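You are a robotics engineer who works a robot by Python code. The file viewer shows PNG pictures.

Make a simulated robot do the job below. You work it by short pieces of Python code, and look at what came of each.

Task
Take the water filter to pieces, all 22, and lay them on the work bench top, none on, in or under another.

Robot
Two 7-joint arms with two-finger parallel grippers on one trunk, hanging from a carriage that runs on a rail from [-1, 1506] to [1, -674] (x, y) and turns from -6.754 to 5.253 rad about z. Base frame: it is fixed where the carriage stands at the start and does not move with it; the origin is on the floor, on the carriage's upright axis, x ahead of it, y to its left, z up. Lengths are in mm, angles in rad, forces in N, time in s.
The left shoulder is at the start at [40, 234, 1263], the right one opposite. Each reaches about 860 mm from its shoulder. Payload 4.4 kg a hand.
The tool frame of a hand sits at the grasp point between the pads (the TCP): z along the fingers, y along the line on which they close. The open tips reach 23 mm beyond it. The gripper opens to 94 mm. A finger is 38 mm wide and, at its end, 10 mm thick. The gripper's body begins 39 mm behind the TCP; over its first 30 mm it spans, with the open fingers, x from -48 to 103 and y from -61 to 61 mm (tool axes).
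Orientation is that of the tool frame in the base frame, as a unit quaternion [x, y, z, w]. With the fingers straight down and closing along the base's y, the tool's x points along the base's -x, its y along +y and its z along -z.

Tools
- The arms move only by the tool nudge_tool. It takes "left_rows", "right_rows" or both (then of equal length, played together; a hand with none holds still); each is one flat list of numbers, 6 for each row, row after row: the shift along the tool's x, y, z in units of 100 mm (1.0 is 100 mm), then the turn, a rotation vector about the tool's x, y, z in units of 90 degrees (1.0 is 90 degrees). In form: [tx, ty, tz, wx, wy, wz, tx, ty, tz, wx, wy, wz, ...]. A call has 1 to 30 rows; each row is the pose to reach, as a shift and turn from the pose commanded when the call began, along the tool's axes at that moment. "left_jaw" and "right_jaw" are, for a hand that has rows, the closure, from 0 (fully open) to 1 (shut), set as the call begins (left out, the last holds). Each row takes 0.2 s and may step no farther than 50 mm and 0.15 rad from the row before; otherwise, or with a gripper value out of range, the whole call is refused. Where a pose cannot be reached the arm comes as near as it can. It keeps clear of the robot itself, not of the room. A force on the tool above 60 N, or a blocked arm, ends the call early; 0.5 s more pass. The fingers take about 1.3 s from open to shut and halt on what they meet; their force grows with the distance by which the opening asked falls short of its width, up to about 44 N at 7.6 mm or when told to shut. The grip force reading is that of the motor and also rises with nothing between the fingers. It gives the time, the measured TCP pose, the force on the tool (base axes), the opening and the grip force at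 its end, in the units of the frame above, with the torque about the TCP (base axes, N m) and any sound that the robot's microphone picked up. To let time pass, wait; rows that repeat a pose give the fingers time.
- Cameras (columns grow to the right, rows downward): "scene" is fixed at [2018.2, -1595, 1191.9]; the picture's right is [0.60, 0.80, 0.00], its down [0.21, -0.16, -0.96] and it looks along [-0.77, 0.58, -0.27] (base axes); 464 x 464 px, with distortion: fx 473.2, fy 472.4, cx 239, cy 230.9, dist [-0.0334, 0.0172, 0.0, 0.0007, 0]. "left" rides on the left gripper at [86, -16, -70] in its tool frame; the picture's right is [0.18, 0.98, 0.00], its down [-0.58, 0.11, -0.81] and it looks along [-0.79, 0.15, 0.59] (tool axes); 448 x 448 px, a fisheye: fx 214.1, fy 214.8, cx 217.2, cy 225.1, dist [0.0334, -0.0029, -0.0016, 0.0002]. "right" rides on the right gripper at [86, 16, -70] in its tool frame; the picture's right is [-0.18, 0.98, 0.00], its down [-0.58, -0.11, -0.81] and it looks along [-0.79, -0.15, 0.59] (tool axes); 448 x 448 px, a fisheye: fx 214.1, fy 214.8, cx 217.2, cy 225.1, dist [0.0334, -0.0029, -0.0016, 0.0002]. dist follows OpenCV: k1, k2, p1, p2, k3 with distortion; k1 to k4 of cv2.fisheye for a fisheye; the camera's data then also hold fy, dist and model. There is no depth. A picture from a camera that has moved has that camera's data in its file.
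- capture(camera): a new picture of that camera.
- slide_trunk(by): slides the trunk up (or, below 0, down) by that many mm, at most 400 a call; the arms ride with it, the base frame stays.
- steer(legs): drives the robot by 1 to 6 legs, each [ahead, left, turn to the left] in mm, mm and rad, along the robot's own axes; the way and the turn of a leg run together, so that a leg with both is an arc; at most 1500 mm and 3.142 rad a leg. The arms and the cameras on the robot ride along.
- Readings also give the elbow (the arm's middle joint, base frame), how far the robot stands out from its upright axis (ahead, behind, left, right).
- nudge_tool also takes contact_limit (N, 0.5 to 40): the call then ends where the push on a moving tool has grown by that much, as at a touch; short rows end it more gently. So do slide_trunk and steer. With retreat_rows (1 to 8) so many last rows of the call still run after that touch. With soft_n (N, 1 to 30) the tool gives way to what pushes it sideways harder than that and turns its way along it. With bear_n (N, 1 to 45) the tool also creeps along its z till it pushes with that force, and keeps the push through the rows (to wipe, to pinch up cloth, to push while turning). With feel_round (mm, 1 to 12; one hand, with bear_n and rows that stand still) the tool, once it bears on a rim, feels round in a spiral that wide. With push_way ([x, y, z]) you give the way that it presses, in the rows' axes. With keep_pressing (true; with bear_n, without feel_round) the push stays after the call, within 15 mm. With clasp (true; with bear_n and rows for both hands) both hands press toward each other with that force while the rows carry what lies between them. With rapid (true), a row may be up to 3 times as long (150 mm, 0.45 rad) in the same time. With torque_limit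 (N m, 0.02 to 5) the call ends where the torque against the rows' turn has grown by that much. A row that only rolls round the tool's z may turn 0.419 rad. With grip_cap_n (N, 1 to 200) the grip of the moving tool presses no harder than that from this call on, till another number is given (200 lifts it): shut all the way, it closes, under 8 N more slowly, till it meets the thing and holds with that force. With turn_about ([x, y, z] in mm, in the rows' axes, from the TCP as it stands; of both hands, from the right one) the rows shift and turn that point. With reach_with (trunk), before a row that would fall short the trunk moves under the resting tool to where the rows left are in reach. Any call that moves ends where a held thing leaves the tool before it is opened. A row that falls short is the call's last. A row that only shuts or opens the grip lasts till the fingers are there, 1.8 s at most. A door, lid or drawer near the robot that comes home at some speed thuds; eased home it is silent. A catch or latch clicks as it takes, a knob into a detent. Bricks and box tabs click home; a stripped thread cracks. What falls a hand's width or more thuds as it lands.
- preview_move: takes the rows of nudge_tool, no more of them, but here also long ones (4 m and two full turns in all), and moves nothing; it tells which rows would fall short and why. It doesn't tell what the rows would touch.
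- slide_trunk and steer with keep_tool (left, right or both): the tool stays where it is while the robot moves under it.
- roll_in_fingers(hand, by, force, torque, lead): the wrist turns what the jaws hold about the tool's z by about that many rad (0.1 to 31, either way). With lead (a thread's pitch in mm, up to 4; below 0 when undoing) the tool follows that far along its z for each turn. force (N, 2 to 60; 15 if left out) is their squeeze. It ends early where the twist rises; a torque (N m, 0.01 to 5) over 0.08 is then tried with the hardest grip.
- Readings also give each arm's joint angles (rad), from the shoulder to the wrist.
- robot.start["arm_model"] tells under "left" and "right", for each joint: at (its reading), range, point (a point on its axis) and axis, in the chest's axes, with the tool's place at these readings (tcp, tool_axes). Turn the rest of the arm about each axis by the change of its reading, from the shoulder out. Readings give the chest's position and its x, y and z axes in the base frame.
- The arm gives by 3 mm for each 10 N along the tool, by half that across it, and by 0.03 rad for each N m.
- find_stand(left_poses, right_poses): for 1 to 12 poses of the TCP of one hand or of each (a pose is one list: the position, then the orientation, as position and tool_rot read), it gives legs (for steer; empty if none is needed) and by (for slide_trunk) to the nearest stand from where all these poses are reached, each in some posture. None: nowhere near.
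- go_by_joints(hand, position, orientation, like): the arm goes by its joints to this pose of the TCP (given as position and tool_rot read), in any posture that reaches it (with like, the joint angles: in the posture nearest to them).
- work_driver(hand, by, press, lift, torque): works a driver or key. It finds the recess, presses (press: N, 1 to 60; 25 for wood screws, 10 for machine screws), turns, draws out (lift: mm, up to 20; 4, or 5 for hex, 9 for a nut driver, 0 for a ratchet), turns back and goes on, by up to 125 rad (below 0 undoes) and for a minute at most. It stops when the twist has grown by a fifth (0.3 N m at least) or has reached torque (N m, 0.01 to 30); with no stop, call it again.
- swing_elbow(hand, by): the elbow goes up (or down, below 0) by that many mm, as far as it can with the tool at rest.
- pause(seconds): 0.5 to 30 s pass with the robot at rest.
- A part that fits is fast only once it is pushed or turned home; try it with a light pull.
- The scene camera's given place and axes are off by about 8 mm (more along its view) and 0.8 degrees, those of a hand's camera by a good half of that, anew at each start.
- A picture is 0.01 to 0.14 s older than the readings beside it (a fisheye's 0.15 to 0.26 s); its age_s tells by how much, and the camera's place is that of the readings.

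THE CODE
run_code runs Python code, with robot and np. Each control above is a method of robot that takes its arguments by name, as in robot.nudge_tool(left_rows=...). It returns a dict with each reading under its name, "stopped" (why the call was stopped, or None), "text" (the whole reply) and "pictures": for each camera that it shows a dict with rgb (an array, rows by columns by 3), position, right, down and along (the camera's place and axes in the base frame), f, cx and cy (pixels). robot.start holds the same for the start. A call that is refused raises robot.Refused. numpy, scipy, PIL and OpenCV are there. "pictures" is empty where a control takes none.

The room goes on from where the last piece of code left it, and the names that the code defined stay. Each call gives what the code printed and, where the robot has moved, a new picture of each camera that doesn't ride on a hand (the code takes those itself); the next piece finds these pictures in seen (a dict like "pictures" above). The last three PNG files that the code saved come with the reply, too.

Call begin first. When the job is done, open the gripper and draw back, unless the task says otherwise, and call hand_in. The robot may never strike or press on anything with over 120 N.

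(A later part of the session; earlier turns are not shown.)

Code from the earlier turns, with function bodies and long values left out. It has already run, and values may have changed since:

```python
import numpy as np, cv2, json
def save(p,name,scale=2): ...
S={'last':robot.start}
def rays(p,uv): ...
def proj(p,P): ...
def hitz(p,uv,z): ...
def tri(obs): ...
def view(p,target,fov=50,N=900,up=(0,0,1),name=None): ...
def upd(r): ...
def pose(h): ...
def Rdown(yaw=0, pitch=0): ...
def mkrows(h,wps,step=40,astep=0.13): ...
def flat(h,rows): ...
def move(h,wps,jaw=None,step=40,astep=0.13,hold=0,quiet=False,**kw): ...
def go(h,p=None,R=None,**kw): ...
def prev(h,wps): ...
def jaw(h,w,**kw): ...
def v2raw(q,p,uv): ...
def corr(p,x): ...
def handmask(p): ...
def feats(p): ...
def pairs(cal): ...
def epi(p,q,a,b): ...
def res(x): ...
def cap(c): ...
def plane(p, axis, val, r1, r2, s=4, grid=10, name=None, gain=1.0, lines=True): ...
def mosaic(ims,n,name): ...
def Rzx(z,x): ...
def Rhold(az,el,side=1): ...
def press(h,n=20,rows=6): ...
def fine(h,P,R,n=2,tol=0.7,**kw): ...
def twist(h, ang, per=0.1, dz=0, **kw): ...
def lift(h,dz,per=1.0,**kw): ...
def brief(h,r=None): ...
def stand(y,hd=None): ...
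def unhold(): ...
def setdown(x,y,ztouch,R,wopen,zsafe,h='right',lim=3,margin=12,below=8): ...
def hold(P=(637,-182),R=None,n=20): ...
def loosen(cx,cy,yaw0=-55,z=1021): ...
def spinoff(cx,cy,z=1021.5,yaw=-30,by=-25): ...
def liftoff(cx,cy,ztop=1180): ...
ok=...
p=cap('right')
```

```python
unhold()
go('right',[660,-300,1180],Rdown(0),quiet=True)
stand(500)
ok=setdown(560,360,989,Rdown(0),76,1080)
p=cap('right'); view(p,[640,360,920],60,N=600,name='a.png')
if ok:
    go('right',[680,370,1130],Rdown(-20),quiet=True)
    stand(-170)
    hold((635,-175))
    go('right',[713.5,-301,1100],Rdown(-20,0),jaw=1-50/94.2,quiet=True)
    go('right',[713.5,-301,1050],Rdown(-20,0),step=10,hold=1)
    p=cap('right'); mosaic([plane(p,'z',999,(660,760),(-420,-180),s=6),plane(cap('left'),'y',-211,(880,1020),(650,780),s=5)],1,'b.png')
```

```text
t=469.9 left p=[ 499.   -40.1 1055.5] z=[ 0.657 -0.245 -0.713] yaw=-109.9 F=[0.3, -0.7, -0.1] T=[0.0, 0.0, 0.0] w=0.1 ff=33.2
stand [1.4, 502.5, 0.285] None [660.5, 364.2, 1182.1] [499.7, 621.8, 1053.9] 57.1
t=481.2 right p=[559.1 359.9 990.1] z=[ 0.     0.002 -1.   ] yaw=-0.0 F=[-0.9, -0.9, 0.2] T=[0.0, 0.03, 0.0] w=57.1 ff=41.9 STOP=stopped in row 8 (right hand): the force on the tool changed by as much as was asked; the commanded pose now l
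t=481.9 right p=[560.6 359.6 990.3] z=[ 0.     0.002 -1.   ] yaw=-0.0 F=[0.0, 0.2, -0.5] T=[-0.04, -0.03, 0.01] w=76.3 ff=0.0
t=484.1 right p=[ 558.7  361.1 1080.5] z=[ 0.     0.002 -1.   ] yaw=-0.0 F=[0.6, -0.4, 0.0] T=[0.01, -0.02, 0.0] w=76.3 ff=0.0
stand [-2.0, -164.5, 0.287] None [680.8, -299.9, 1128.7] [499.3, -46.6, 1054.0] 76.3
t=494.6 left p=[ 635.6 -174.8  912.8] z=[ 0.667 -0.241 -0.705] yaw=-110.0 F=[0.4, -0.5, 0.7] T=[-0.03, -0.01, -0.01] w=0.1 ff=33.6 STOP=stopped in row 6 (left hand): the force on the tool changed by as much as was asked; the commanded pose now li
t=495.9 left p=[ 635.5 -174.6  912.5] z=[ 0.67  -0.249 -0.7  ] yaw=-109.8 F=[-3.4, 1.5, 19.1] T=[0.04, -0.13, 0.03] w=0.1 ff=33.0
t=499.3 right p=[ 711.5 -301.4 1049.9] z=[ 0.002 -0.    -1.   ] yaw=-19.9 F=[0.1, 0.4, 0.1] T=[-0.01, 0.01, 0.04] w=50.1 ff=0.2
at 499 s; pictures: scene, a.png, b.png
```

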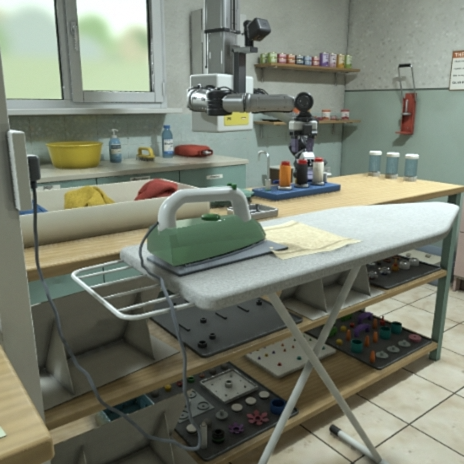

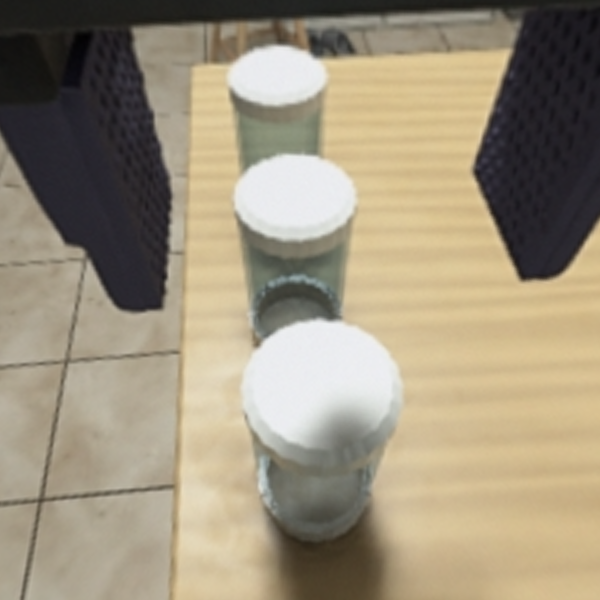

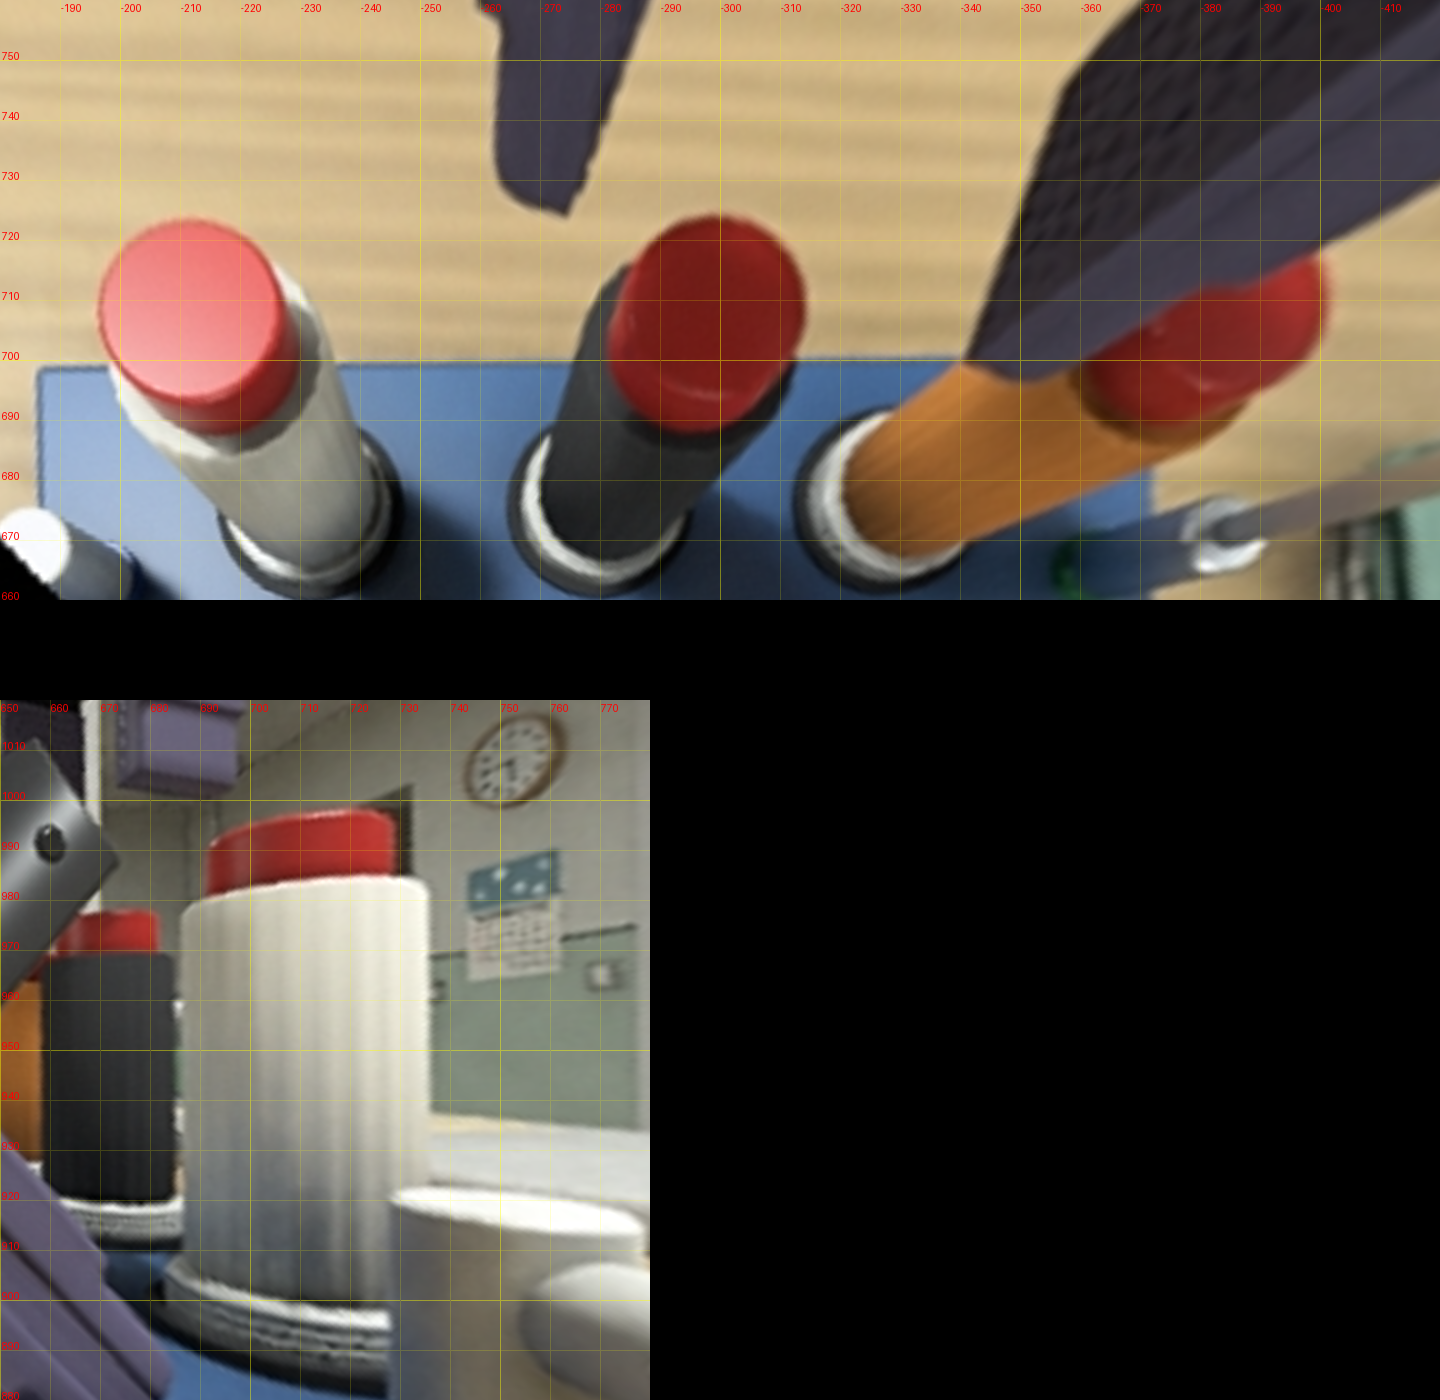

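```python
r=go('right',[712.5,-300.5,1009],Rdown(-20),step=6,contact_limit=4)
fine('right',np.array([712.5,-300.5,1009.]),Rdown(-20))
jaw('right',0,grip_cap_n=25); upd(robot.pause(seconds=0.5)); brief('right')
a=cap('left')
for i in range(8):
    r=lift('right',1.5)
    if r['right_force'][2]<-9: break
b=cap('left'); p=cap('right')
mosaic([view(a,[713,-301,980],40,N=600)['rgb'],view(b,[713,-301,980],40,N=600)['rgb'],view(p,[713,-301,990],60,N=600)['rgb']],3,'a.png')
```

```text
t=501.4 right p=[ 713.1 -300.7 1008. ] z=[ 0.002 -0.    -1.   ] yaw=-19.9 F=[0.3, -0.4, 0.8] T=[0.02, 0.01, -0.01] w=50.1 ff=0.1
t=502.5 right p=[ 714.  -299.9 1009. ] z=[-0.002 -0.002 -1.   ] yaw=-20.0 F=[0.7, 0.5, 0.4] T=[0.04, 0.0, 0.0] w=50.1 ff=0.0
t=504.5 right p=[ 713.1 -300.6 1010. ] z=[-0.003  0.005 -1.   ] yaw=-20.0 F=[-0.3, -0.3, 1.4] T=[0.01, -0.02, 0.0] w=30.6 ff=25.4
t=505.0 right p=[ 713.  -300.6 1009.9] z=[-0.003  0.005 -1.   ] yaw=-20.0 F=[0.1, -0.4, 1.2] T=[-0.02, -0.03, -0.03] w=30.6 ff=25.9
t=505.6 right p=[ 712.7 -300.5 1010.3] z=[-0.003  0.005 -1.   ] yaw=-20.0 F=[0.1, 0.3, 1.1] T=[0.02, 0.03, 0.0] w=30.6 ff=26.0
t=506.2 right p=[ 713.1 -300.9 1011.2] z=[-0.003  0.005 -1.   ] yaw=-20.0 F=[-0.4, 0.0, 1.2] T=[0.04, 0.0, 0.02] w=30.6 ff=25.3
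t=506.9 right p=[ 712.5 -301.3 1013.8] z=[-0.003  0.005 -1.   ] yaw=-20.0 F=[-0.5, 0.2, 0.7] T=[0.0, -0.01, -0.06] w=30.6 ff=25.8
t=507.7 right p=[ 713.6 -301.8 1014.9] z=[-0.003  0.005 -1.   ] yaw=-20.0 F=[0.7, 0.3, -0.1] T=[0.02, -0.03, -0.05] w=30.6 ff=25.4
t=508.4 right p=[ 713.2 -301.5 1017. ] z=[-0.003  0.005 -1.   ] yaw=-20.0 F=[-0.3, 0.2, 0.1] T=[0.0, -0.02, -0.01] w=30.6 ff=25.5
t=509.0 right p=[ 712.9 -300.8 1017.8] z=[-0.003  0.005 -1.   ] yaw=-20.0 F=[0.1, 0.9, -0.6] T=[0.03, 0.0, 0.01] w=30.6 ff=25.7
t=509.9 right p=[ 713.1 -299.9 1018.7] z=[-0.003  0.005 -1.   ] yaw=-20.0 F=[0.8, 0.5, -0.3] T=[-0.02, 0.01, -0.02] w=30.6 ff=25.7
t=510.7 right p=[ 712.5 -300.9 1020.6] z=[-0.003  0.005 -1.   ] yaw=-20.0 F=[0.6, 0.0, -0.2] T=[0.02, -0.02, -0.02] w=30.6 ff=25.9
at 511 s; pictures: scene, a.png
```

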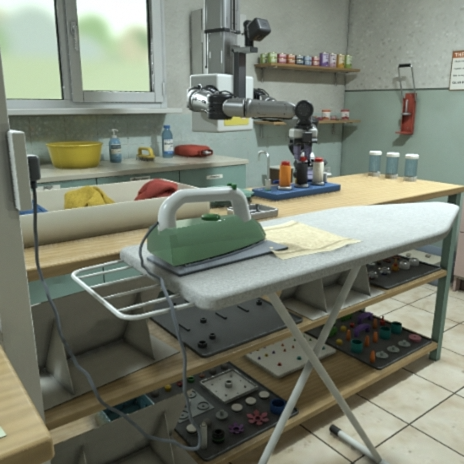

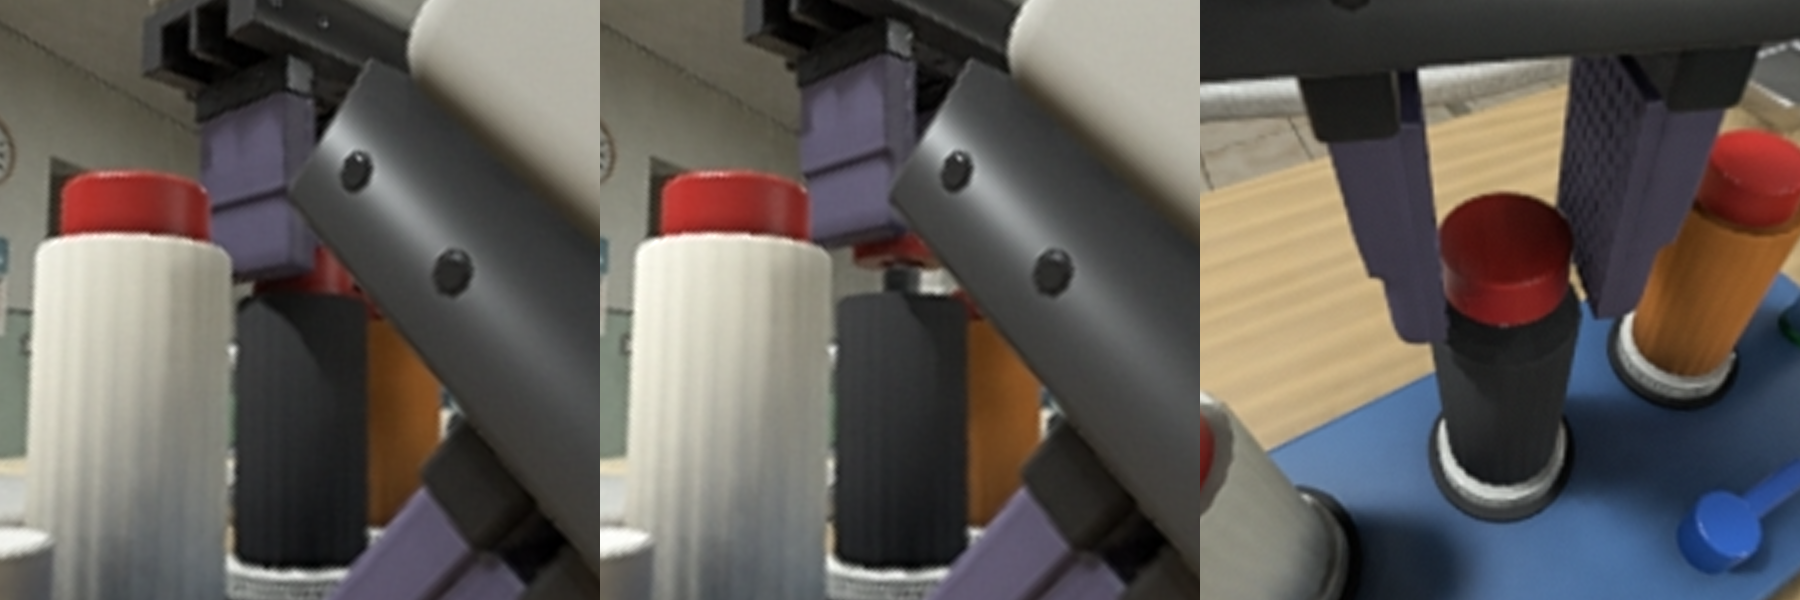

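```python
r=go('right',[713,-300.7,1045],Rdown(-20),step=5,contact_limit=4)
b=cap('left'); p=cap('right')
mosaic([view(b,[713,-301,995],40,N=600)['rgb'],view(p,[713,-301,990],60,N=600)['rgb'],view(cap('scene'),[713,-301,1000],6,N=600)['rgb']],3,'a.png')
```

```text
t=512.1 right p=[ 714.2 -300.9 1044.3] z=[-0.001 -0.006 -1.   ] yaw=-20.2 F=[0.2, 0.1, -0.3] T=[0.02, 0.02, 0.0] w=30.6 ff=26.3
at 512 s; pictures: scene, a.png
```

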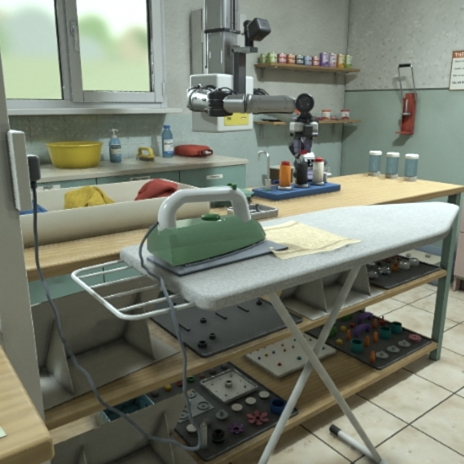

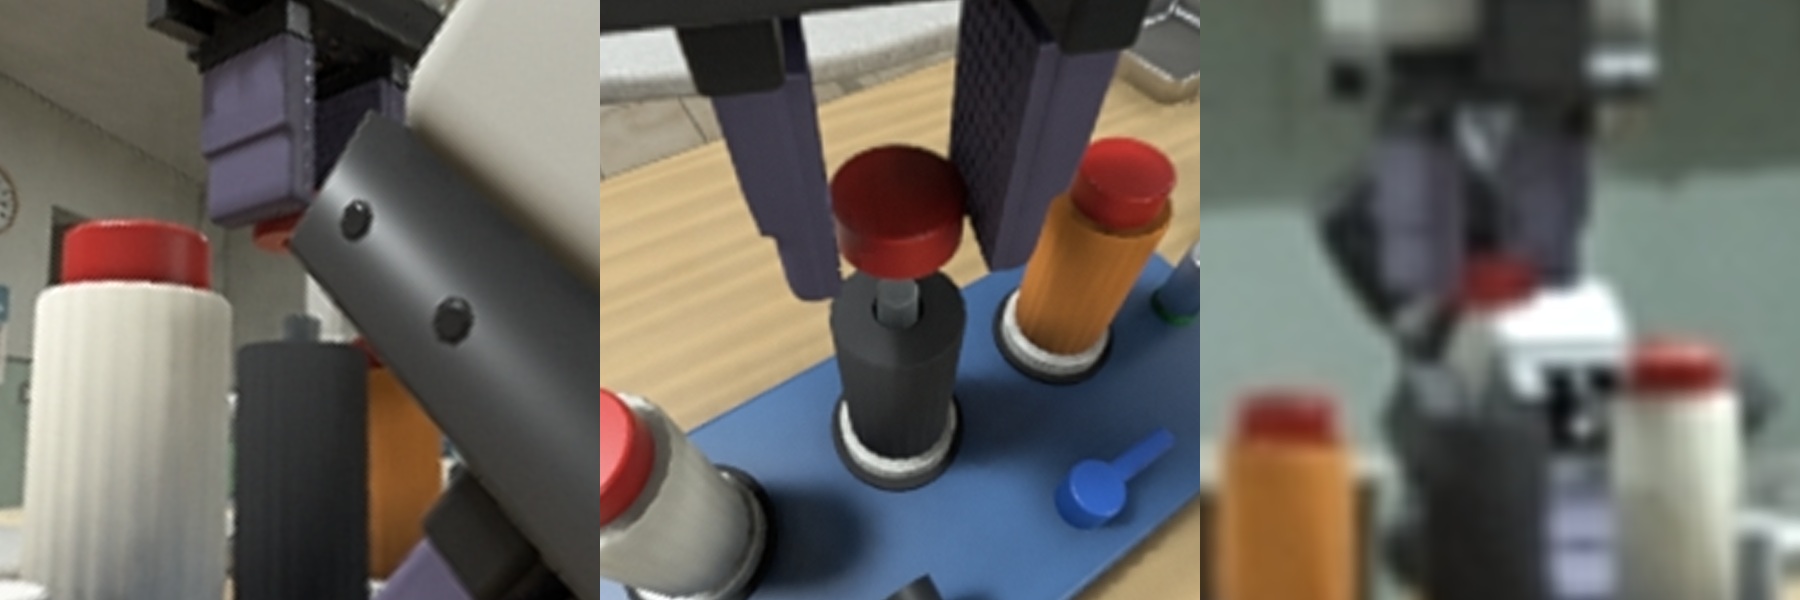

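```python
go('right',[713,-301,1085],Rdown(-10),quiet=True)
ok=setdown(520,-340,886.5,Rdown(0),46,1085)
p=cap('right')
def takecap(cx,cy,yaw):
    go('right',[cx,cy,1085],Rdown(yaw),quiet=True,jaw=1-50/94.2)
    go('right',[cx,cy,1035],Rdown(yaw),quiet=True,step=15,hold=1)
    r=go('right',[cx,cy,1009.5],Rdown(yaw),step=6,contact_limit=4)
    if r['stopped']: return False
    fine('right',np.array([cx,cy,1009.5]),Rdown(yaw),tol=1.2)
    r=jaw('right',0,grip_cap_n=25)
    if not 28<r['right_width']<33: return False
    r=go('right',[cx,cy,1045],Rdown(yaw),step=4,contact_limit=5)
    if r['stopped']: return False
    S['pic']=cap('right')
    go('right',[cx,cy,1085],Rdown(yaw),quiet=True)
    return True
if ok: ok=takecap(716.3,-391,-30)
mosaic([view(p,[520,-340,870],60,N=600)['rgb'],view(S['pic'],[716,-391,990],60,N=600)['rgb']],2,'a.png')
```

```text
t=519.6 right p=[ 520.1 -339.2  887.4] z=[ 0.004  0.004 -1.   ] yaw=0.3 F=[-0.1, 0.1, 0.2] T=[-0.01, 0.03, 0.01] w=30.6 ff=25.6 STOP=stopped in row 6 (right hand): the force on the tool changed by as much as was asked; the commanded pose now l
t=520.7 right p=[ 519.7 -339.5  887.5] z=[ 0.004  0.004 -1.   ] yaw=0.3 F=[-0.1, 0.6, -0.1] T=[0.03, -0.02, -0.04] w=46.0 ff=0.1
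t=523.7 right p=[ 519.6 -341.7 1083.5] z=[ 0.004  0.004 -1.   ] yaw=0.3 F=[-0.9, -0.5, -0.8] T=[0.01, -0.04, -0.03] w=46.0 ff=0.1
t=528.0 right p=[ 714.9 -390.9 1010.7] z=[ 0.003 -0.003 -1.   ] yaw=-30.3 F=[0.0, -0.3, 0.7] T=[0.0, 0.0, -0.01] w=49.7 ff=0.0
t=529.6 right p=[ 716.2 -390.9 1007.9] z=[-0.007 -0.002 -1.   ] yaw=-29.8 F=[0.4, -0.4, 0.1] T=[0.01, 0.01, 0.0] w=49.7 ff=0.1
t=531.4 right p=[ 715.4 -390.4 1007.8] z=[-0.005 -0.003 -1.   ] yaw=-29.8 F=[0.5, 0.0, 1.8] T=[0.0, 0.03, 0.0] w=30.8 ff=26.3
t=533.9 right p=[ 715.9 -391.3 1045.4] z=[-0.002  0.001 -1.   ] yaw=-30.3 F=[0.4, -0.1, 0.0] T=[-0.02, -0.01, -0.03] w=30.8 ff=25.6
at 535 s; pictures: scene, a.png
```

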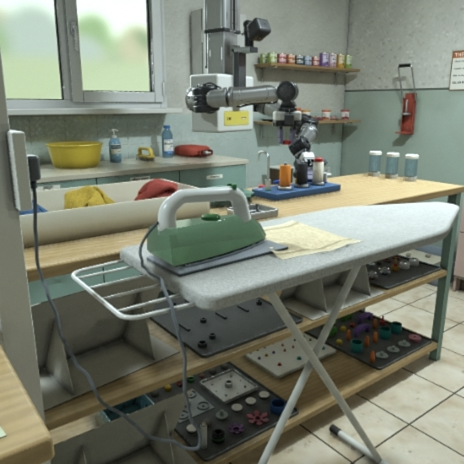

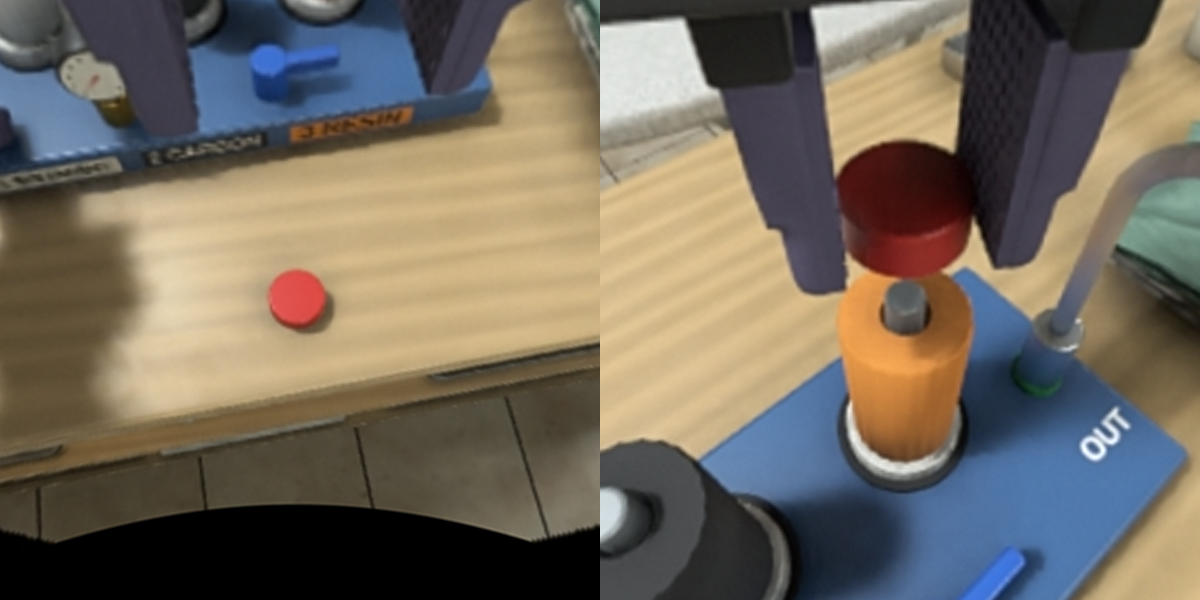

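```python
ok=setdown(520,-470,885.5,Rdown(0),46,1085)
if ok: ok=takecap(711.8,-211.2,-20)
if ok:
    go('right',[690,-330,1085],Rdown(0),quiet=True)
    ok=setdown(520,-405,886,Rdown(0),46,1085)
p=cap('right')
mosaic([view(p,[520,-400,870],60,N=600)['rgb'],view(S['pic'],[712,-211,990],60,N=600)['rgb']],2,'a.png')
```

```text
t=540.8 right p=[ 519.8 -470.4  885.4] z=[-0.002 -0.004 -1.   ] yaw=0.2 F=[-0.7, -0.7, -0.8] T=[-0.01, 0.01, 0.02] w=30.8 ff=26.3 STOP=stopped in row 9 (right hand): the force on the tool changed by as much as was asked; the commanded pose now l
t=541.6 right p=[ 519.6 -471.   884.7] z=[-0.    -0.006 -1.   ] yaw=-0.2 F=[-0.9, 0.5, 0.1] T=[0.02, -0.01, 0.01] w=45.6 ff=0.1
t=544.5 right p=[ 519.2 -470.  1085.1] z=[-0.    -0.004 -1.   ] yaw=-0.2 F=[-0.3, -0.1, 1.0] T=[0.01, 0.01, -0.02] w=45.6 ff=0.1
t=549.3 right p=[ 711.1 -210.9 1010.1] z=[ 0.002  0.002 -1.   ] yaw=-20.0 F=[-0.1, -0.5, -0.3] T=[0.02, -0.02, 0.05] w=49.6 ff=0.2
t=549.3 right p=[ 711.1 -210.9 1010.1] z=[ 0.002  0.002 -1.   ] yaw=-20.0 F=[-0.1, -0.5, -0.3] T=[0.02, -0.02, 0.05] w=49.6 ff=0.2
t=551.0 right p=[ 711.8 -212.2 1010.7] z=[-0.002  0.    -1.   ] yaw=-20.1 F=[0.1, 0.2, 1.5] T=[0.03, 0.0, -0.01] w=30.7 ff=25.8
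t=553.2 right p=[ 713.6 -209.9 1044.8] z=[-0.004  0.001 -1.   ] yaw=-20.1 F=[0.4, 0.2, -1.1] T=[-0.01, 0.01, -0.01] w=30.7 ff=25.7
t=561.4 right p=[ 520.4 -404.3  888.2] z=[ 0.002 -0.002 -1.   ] yaw=-0.0 F=[-0.7, -1.4, -0.6] T=[0.03, -0.01, 0.0] w=30.7 ff=25.8 STOP=stopped in row 7 (right hand): the force on the tool changed by as much as was asked; the commanded pose now l
t=562.2 right p=[ 520.4 -404.4  887.7] z=[-0.008  0.    -1.   ] yaw=-0.1 F=[-0.8, 0.1, 0.4] T=[0.0, 0.0, -0.01] w=45.7 ff=0.2
t=565.0 right p=[ 519.4 -404.1 1084.3] z=[-0.004  0.002 -1.   ] yaw=-0.0 F=[0.3, 0.3, -0.4] T=[0.01, 0.02, 0.03] w=45.7 ff=0.0
at 565 s; pictures: scene, a.png
```

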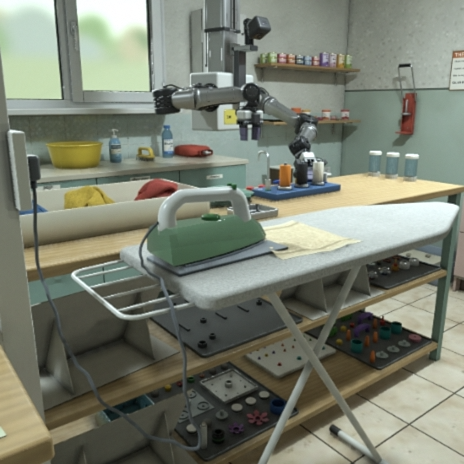

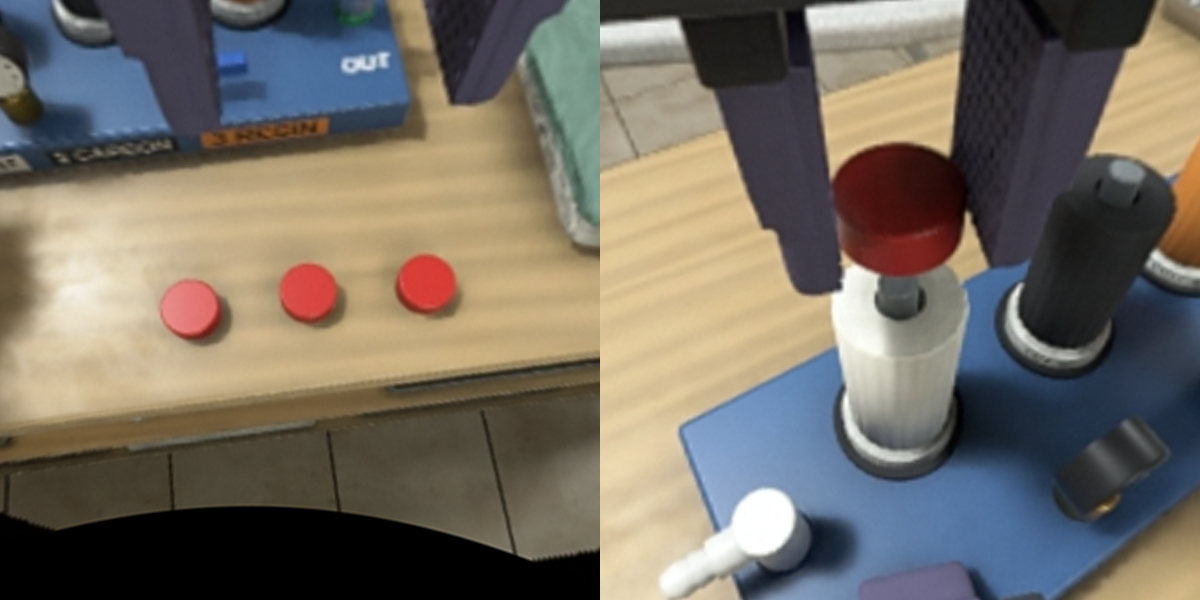

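```python
def takecart(cx,cy,yaw):
    go('right',[cx,cy,1085],Rdown(yaw),quiet=True,jaw=1-58/94.2)
    go('right',[cx,cy,1030],Rdown(yaw),quiet=True,step=15,hold=1)
    r=go('right',[cx,cy,985],Rdown(yaw),step=6,contact_limit=4,quiet=True)
    if r['stopped']: return False
    fine('right',np.array([cx,cy,985]),Rdown(yaw),tol=1.2)
    r=jaw('right',0,grip_cap_n=20)
    if not 37<r['right_width']<44: return False
    r=go('right',[cx,cy,1005],Rdown(yaw),step=3,contact_limit=5)
    S['pic0']=cap('right')
    if r['stopped']: return False
    r=go('right',[cx,cy,1105],Rdown(yaw),step=6,contact_limit=5)
    S['pic']=cap('right')
    if r['stopped']: return False
    go('right',[cx,cy,1150],Rdown(yaw),quiet=True)
    return True
ok=takecart(713.5,-300.7,-20)
mosaic([view(S['pic0'],[713,-301,970],60,N=600)['rgb'],view(S['pic'],[713,-301,970],60,N=600)['rgb'],view(cap('left'),[713,-301,990],70,N=600)['rgb']],3,'a.png')
```

```text
t=571.2 right p=[ 711.9 -301.2  983.3] z=[ 0.003 -0.007 -1.   ] yaw=-20.0 F=[0.9, -0.2, -0.4] T=[0.03, -0.02, 0.0] w=57.9 ff=0.1
t=572.9 right p=[ 711.4 -301.2  983.6] z=[ 0.007 -0.007 -1.   ] yaw=-19.9 F=[0.0, -0.9, 0.5] T=[0.0, 0.02, 0.02] w=41.1 ff=21.5
t=575.0 right p=[ 714.2 -300.6 1006.2] z=[ 0.001  0.006 -1.   ] yaw=-20.3 F=[-0.1, 0.0, -1.2] T=[-0.02, 0.0, -0.01] w=41.0 ff=21.2
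t=579.4 right p=[ 714.8 -301.  1105.7] z=[-0.005 -0.003 -1.   ] yaw=-20.1 F=[0.0, 0.3, 0.2] T=[0.0, 0.0, 0.02] w=41.0 ff=20.8
at 580 s; pictures: scene, a.png
```

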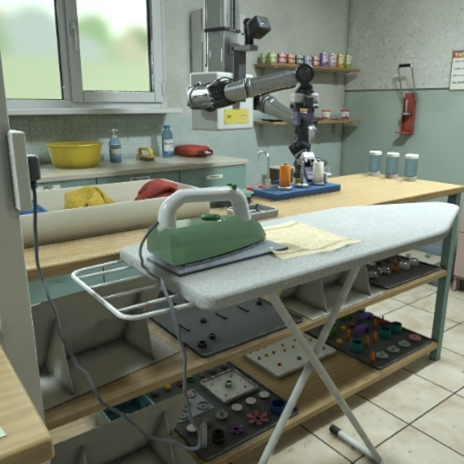

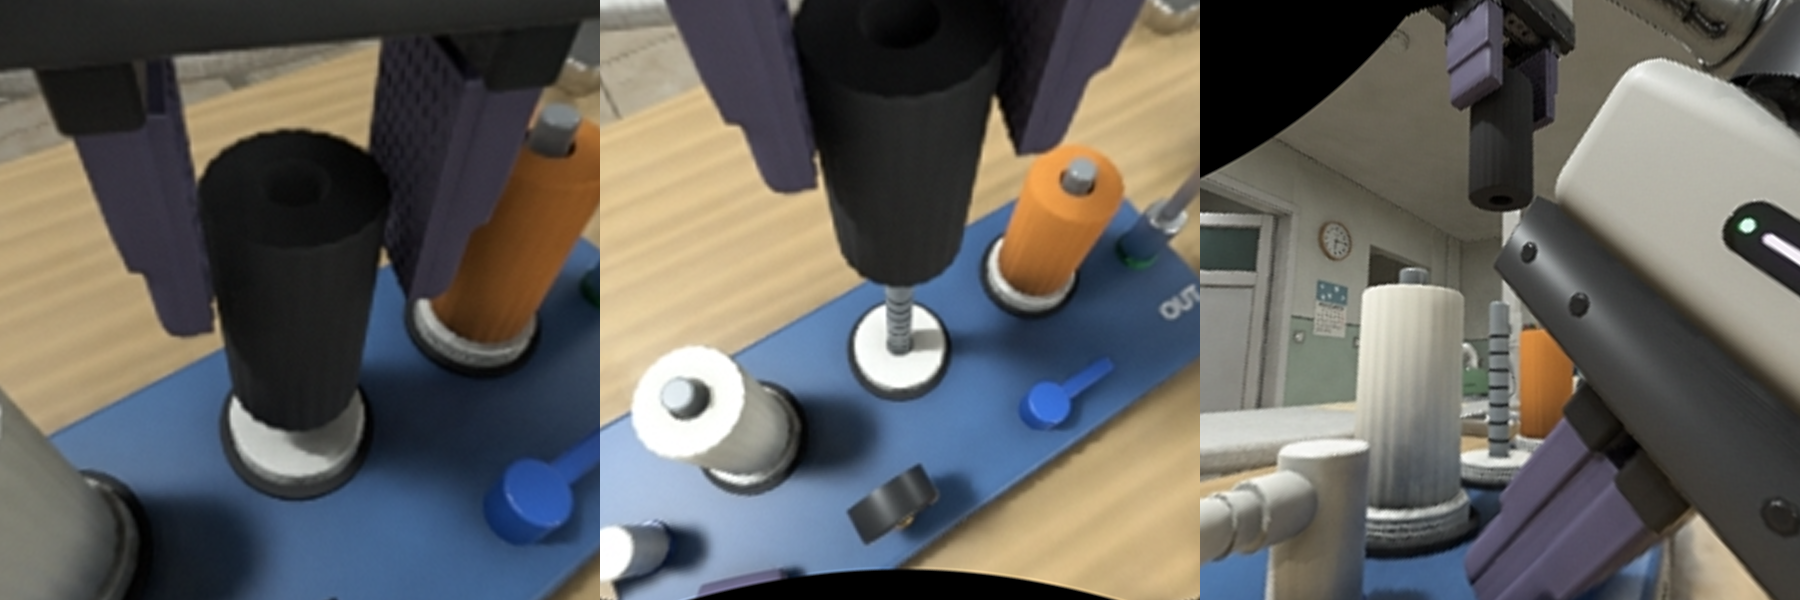

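```python
unhold()
go('right',[700,-310,1150],Rdown(0),quiet=True)
stand(400)
ok=setdown(750,240,940,Rdown(0),58,1080,margin=14)
p=cap('right')
if ok:
    go('right',[700,250,1120],Rdown(-20),quiet=True)
    stand(-170)
    ok=takecart(716.5,-391.3,-40)
mosaic([view(p,[750,260,900],60,N=600)['rgb'],view(S['pic'],[716,-391,970],60,N=600)['rgb']],2,'a.png')
```

```text
t=583.1 left p=[ 499.5  -42.4 1055.9] z=[ 0.658 -0.232 -0.716] yaw=-109.7 F=[0.0, 0.3, 0.5] T=[-0.01, -0.04, -0.03] w=0.1 ff=32.8
stand [2.4, 393.0, 0.28] None [700.5, 247.8, 1150.9] [499.0, 514.0, 1056.5] 41.0
t=594.3 right p=[751.  239.4 942.1] z=[ 0.002  0.    -1.   ] yaw=-0.0 F=[-0.9, 1.6, -0.5] T=[0.02, -0.01, 0.02] w=41.0 ff=21.0 STOP=stopped in row 9 (right hand): the force on the tool changed by as much as was asked; the commanded pose now l
t=595.0 right p=[751.  239.3 942.1] z=[ 0.002  0.    -1.   ] yaw=-0.0 F=[0.5, 0.6, 0.9] T=[-0.02, 0.01, -0.02] w=57.9 ff=0.1
t=597.5 right p=[ 750.3  236.8 1078.7] z=[ 0.002  0.    -1.   ] yaw=-0.0 F=[-1.3, 0.1, -0.6] T=[-0.01, -0.01, -0.01] w=57.9 ff=0.0
stand [0.6, -173.0, 0.275] None [701.3, -314.6, 1121.5] [499.2, -50.7, 1055.8] 57.9
t=606.4 right p=[ 716.5 -390.4  985. ] z=[ 0.002 -0.001 -1.   ] yaw=-39.9 F=[0.6, 0.5, 0.1] T=[-0.01, 0.0, -0.01] w=57.9 ff=0.0
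t=608.1 right p=[ 716.  -389.9  985.1] z=[ 0.002 -0.001 -1.   ] yaw=-39.9 F=[1.1, 0.0, -0.3] T=[-0.01, -0.01, 0.02] w=41.1 ff=17.1
t=609.9 right p=[ 715.5 -391.1 1003. ] z=[ 0.002 -0.001 -1.   ] yaw=-39.9 F=[0.8, -0.2, -0.6] T=[-0.05, 0.01, 0.0] w=41.1 ff=16.6
t=614.5 right p=[ 716.7 -392.1 1106.8] z=[-0.006  0.002 -1.   ] yaw=-40.2 F=[-0.2, -0.1, -0.3] T=[0.02, 0.0, 0.01] w=41.1 ff=16.5
at 615 s; pictures: scene, a.png
```

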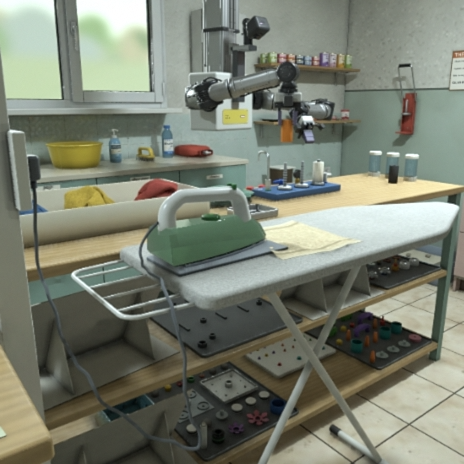

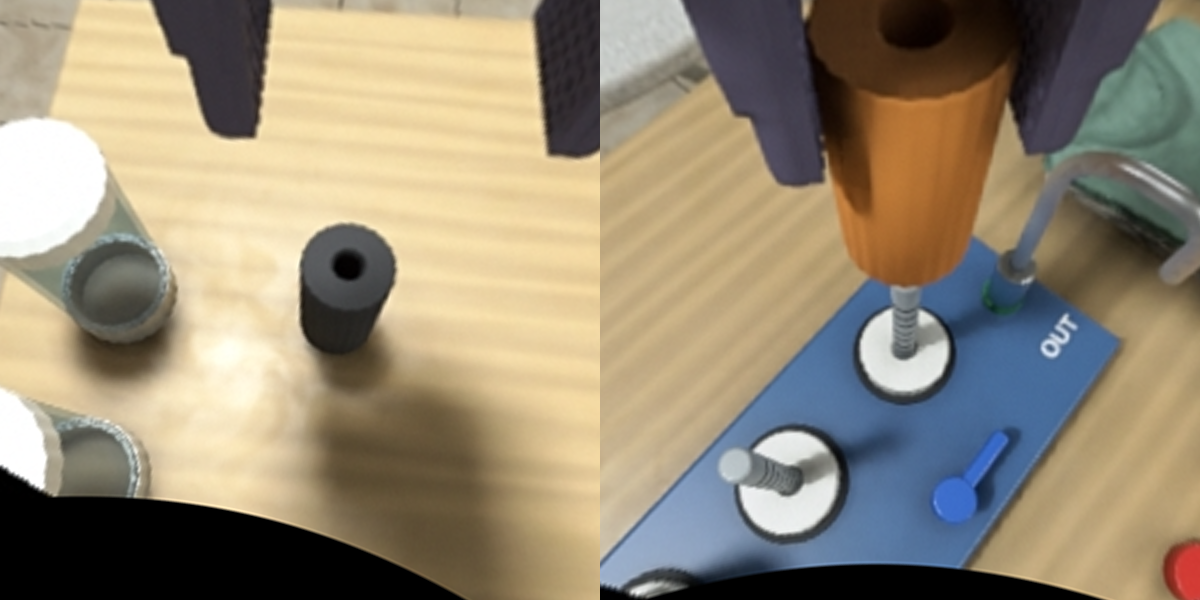

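```python
go('right',[700,-310,1150],Rdown(0),quiet=True)
stand(400,0.31)
ok=setdown(655,240,943,Rdown(0),58,1080,margin=12)
if ok:
    go('right',[700,250,1120],Rdown(-20),quiet=True)
    stand(-170)
    ok=takecart(712,-211,-20)
if ok:
    go('right',[680,-310,1150],Rdown(0),quiet=True)
    stand(400)
    ok=setdown(560,240,943,Rdown(0),58,1080,margin=12)
p=cap('right')
mosaic([view(p,[640,280,900],70,N=600)['rgb'],view(S['pic'],[712,-211,970],60,N=600)['rgb']],2,'a.png')
```

```text
stand [0.7, 406.3, 0.307] None [704.0, 289.5, 1150.2] [495.9, 540.5, 1055.6] 41.1
t=626.5 right p=[655.3 240.1 942.9] z=[-0.008 -0.    -1.   ] yaw=0.1 F=[0.4, -0.1, 0.7] T=[0.0, -0.05, -0.02] w=41.1 ff=16.6 STOP=stopped in row 9 (right hand): the force on the tool changed by as much as was asked; the commanded pose now l
t=627.2 right p=[654.4 239.9 943.6] z=[-0.008 -0.    -1.   ] yaw=0.1 F=[-0.2, -0.3, 0.5] T=[-0.02, 0.02, 0.01] w=58.0 ff=0.1
t=629.6 right p=[ 655.6  239.4 1080.5] z=[-0.008 -0.    -1.   ] yaw=0.1 F=[-1.0, -0.5, -0.4] T=[0.0, -0.03, 0.01] w=58.0 ff=0.1
stand [-1.7, -172.0, 0.312] None [702.0, -321.7, 1120.2] [495.2, -32.4, 1057.1] 58.0
t=639.5 right p=[ 712.4 -211.4  985.5] z=[ 0.  0. -1.] yaw=-20.0 F=[-0.3, 0.3, 0.1] T=[0.02, 0.01, -0.01] w=58.0 ff=0.1
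t=640.9 right p=[ 712.5 -211.7  985.4] z=[-0.    -0.002 -1.   ] yaw=-20.0 F=[-0.1, -0.4, 0.5] T=[0.0, 0.02, 0.0] w=41.2 ff=20.8
t=642.8 right p=[ 712.  -209.8 1005.2] z=[ 0.  0. -1.] yaw=-20.0 F=[-0.2, 0.1, -0.5] T=[-0.01, -0.03, 0.02] w=41.2 ff=20.8
t=647.2 right p=[ 711.2 -209.8 1104.5] z=[-0.    -0.002 -1.   ] yaw=-20.0 F=[0.5, 0.2, 0.0] T=[0.01, -0.02, 0.0] w=41.2 ff=20.7
stand [0.7, 399.3, 0.308] None [679.1, 260.5, 1150.3] [493.7, 536.5, 1056.2] 41.2
t=659.9 right p=[560.1 240.3 943.3] z=[ 0.     0.004 -1.   ] yaw=-0.0 F=[0.3, 0.1, 0.2] T=[-0.03, 0.0, 0.02] w=41.2 ff=20.9 STOP=stopped in row 8 (right hand): the force on the tool changed by as much as was asked; the commanded pose now l
t=661.3 right p=[560.2 240.3 943.3] z=[ 0.     0.004 -1.   ] yaw=-0.0 F=[-0.1, -0.3, 0.2] T=[-0.01, -0.02, 0.04] w=58.1 ff=0.1
t=663.6 right p=[ 559.1  239.  1081. ] z=[-0.006 -0.004 -1.   ] yaw=0.0 F=[0.7, 0.4, 0.4] T=[0.04, 0.01, -0.01] w=58.1 ff=0.0
at 664 s; pictures: scene, a.png
```

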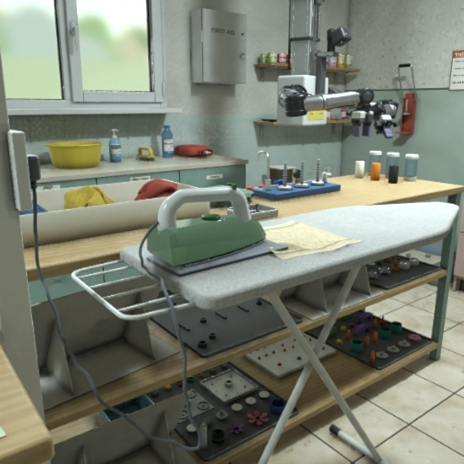

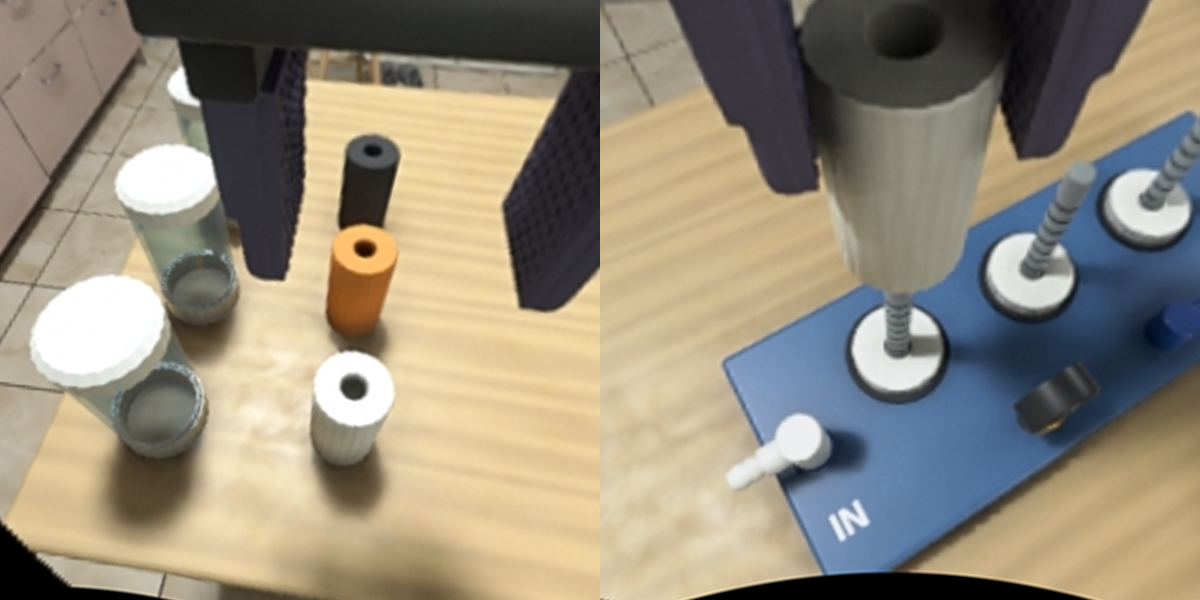

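```python
go('right',[660,250,1120],Rdown(-10),quiet=True)
stand(-200)
go('right',[680,-400,1100],Rdown(-40,0),quiet=True,hold=1); T1=cap('right')
go('right',[700,-457,1100],Rdown(0,0),quiet=True,hold=1); T2=cap('right')
mosaic([plane(T1,'y',-457.5,(870,1060),(610,740),s=5),plane(T2,'z',1030,(610,740),(-520,-400),s=6)],2,'a.png')
mosaic([plane(T1,'z',890,(600,780),(-500,-280),s=4),plane(T2,'z',890,(600,780),(-500,-280),s=4)],2,'b.png')
```

```text
stand [0.8, -206.1, 0.318] None [659.3, -358.8, 1119.2] [496.0, -71.7, 1057.2] 58.1
at 672 s; pictures: scene, a.png, b.png
```

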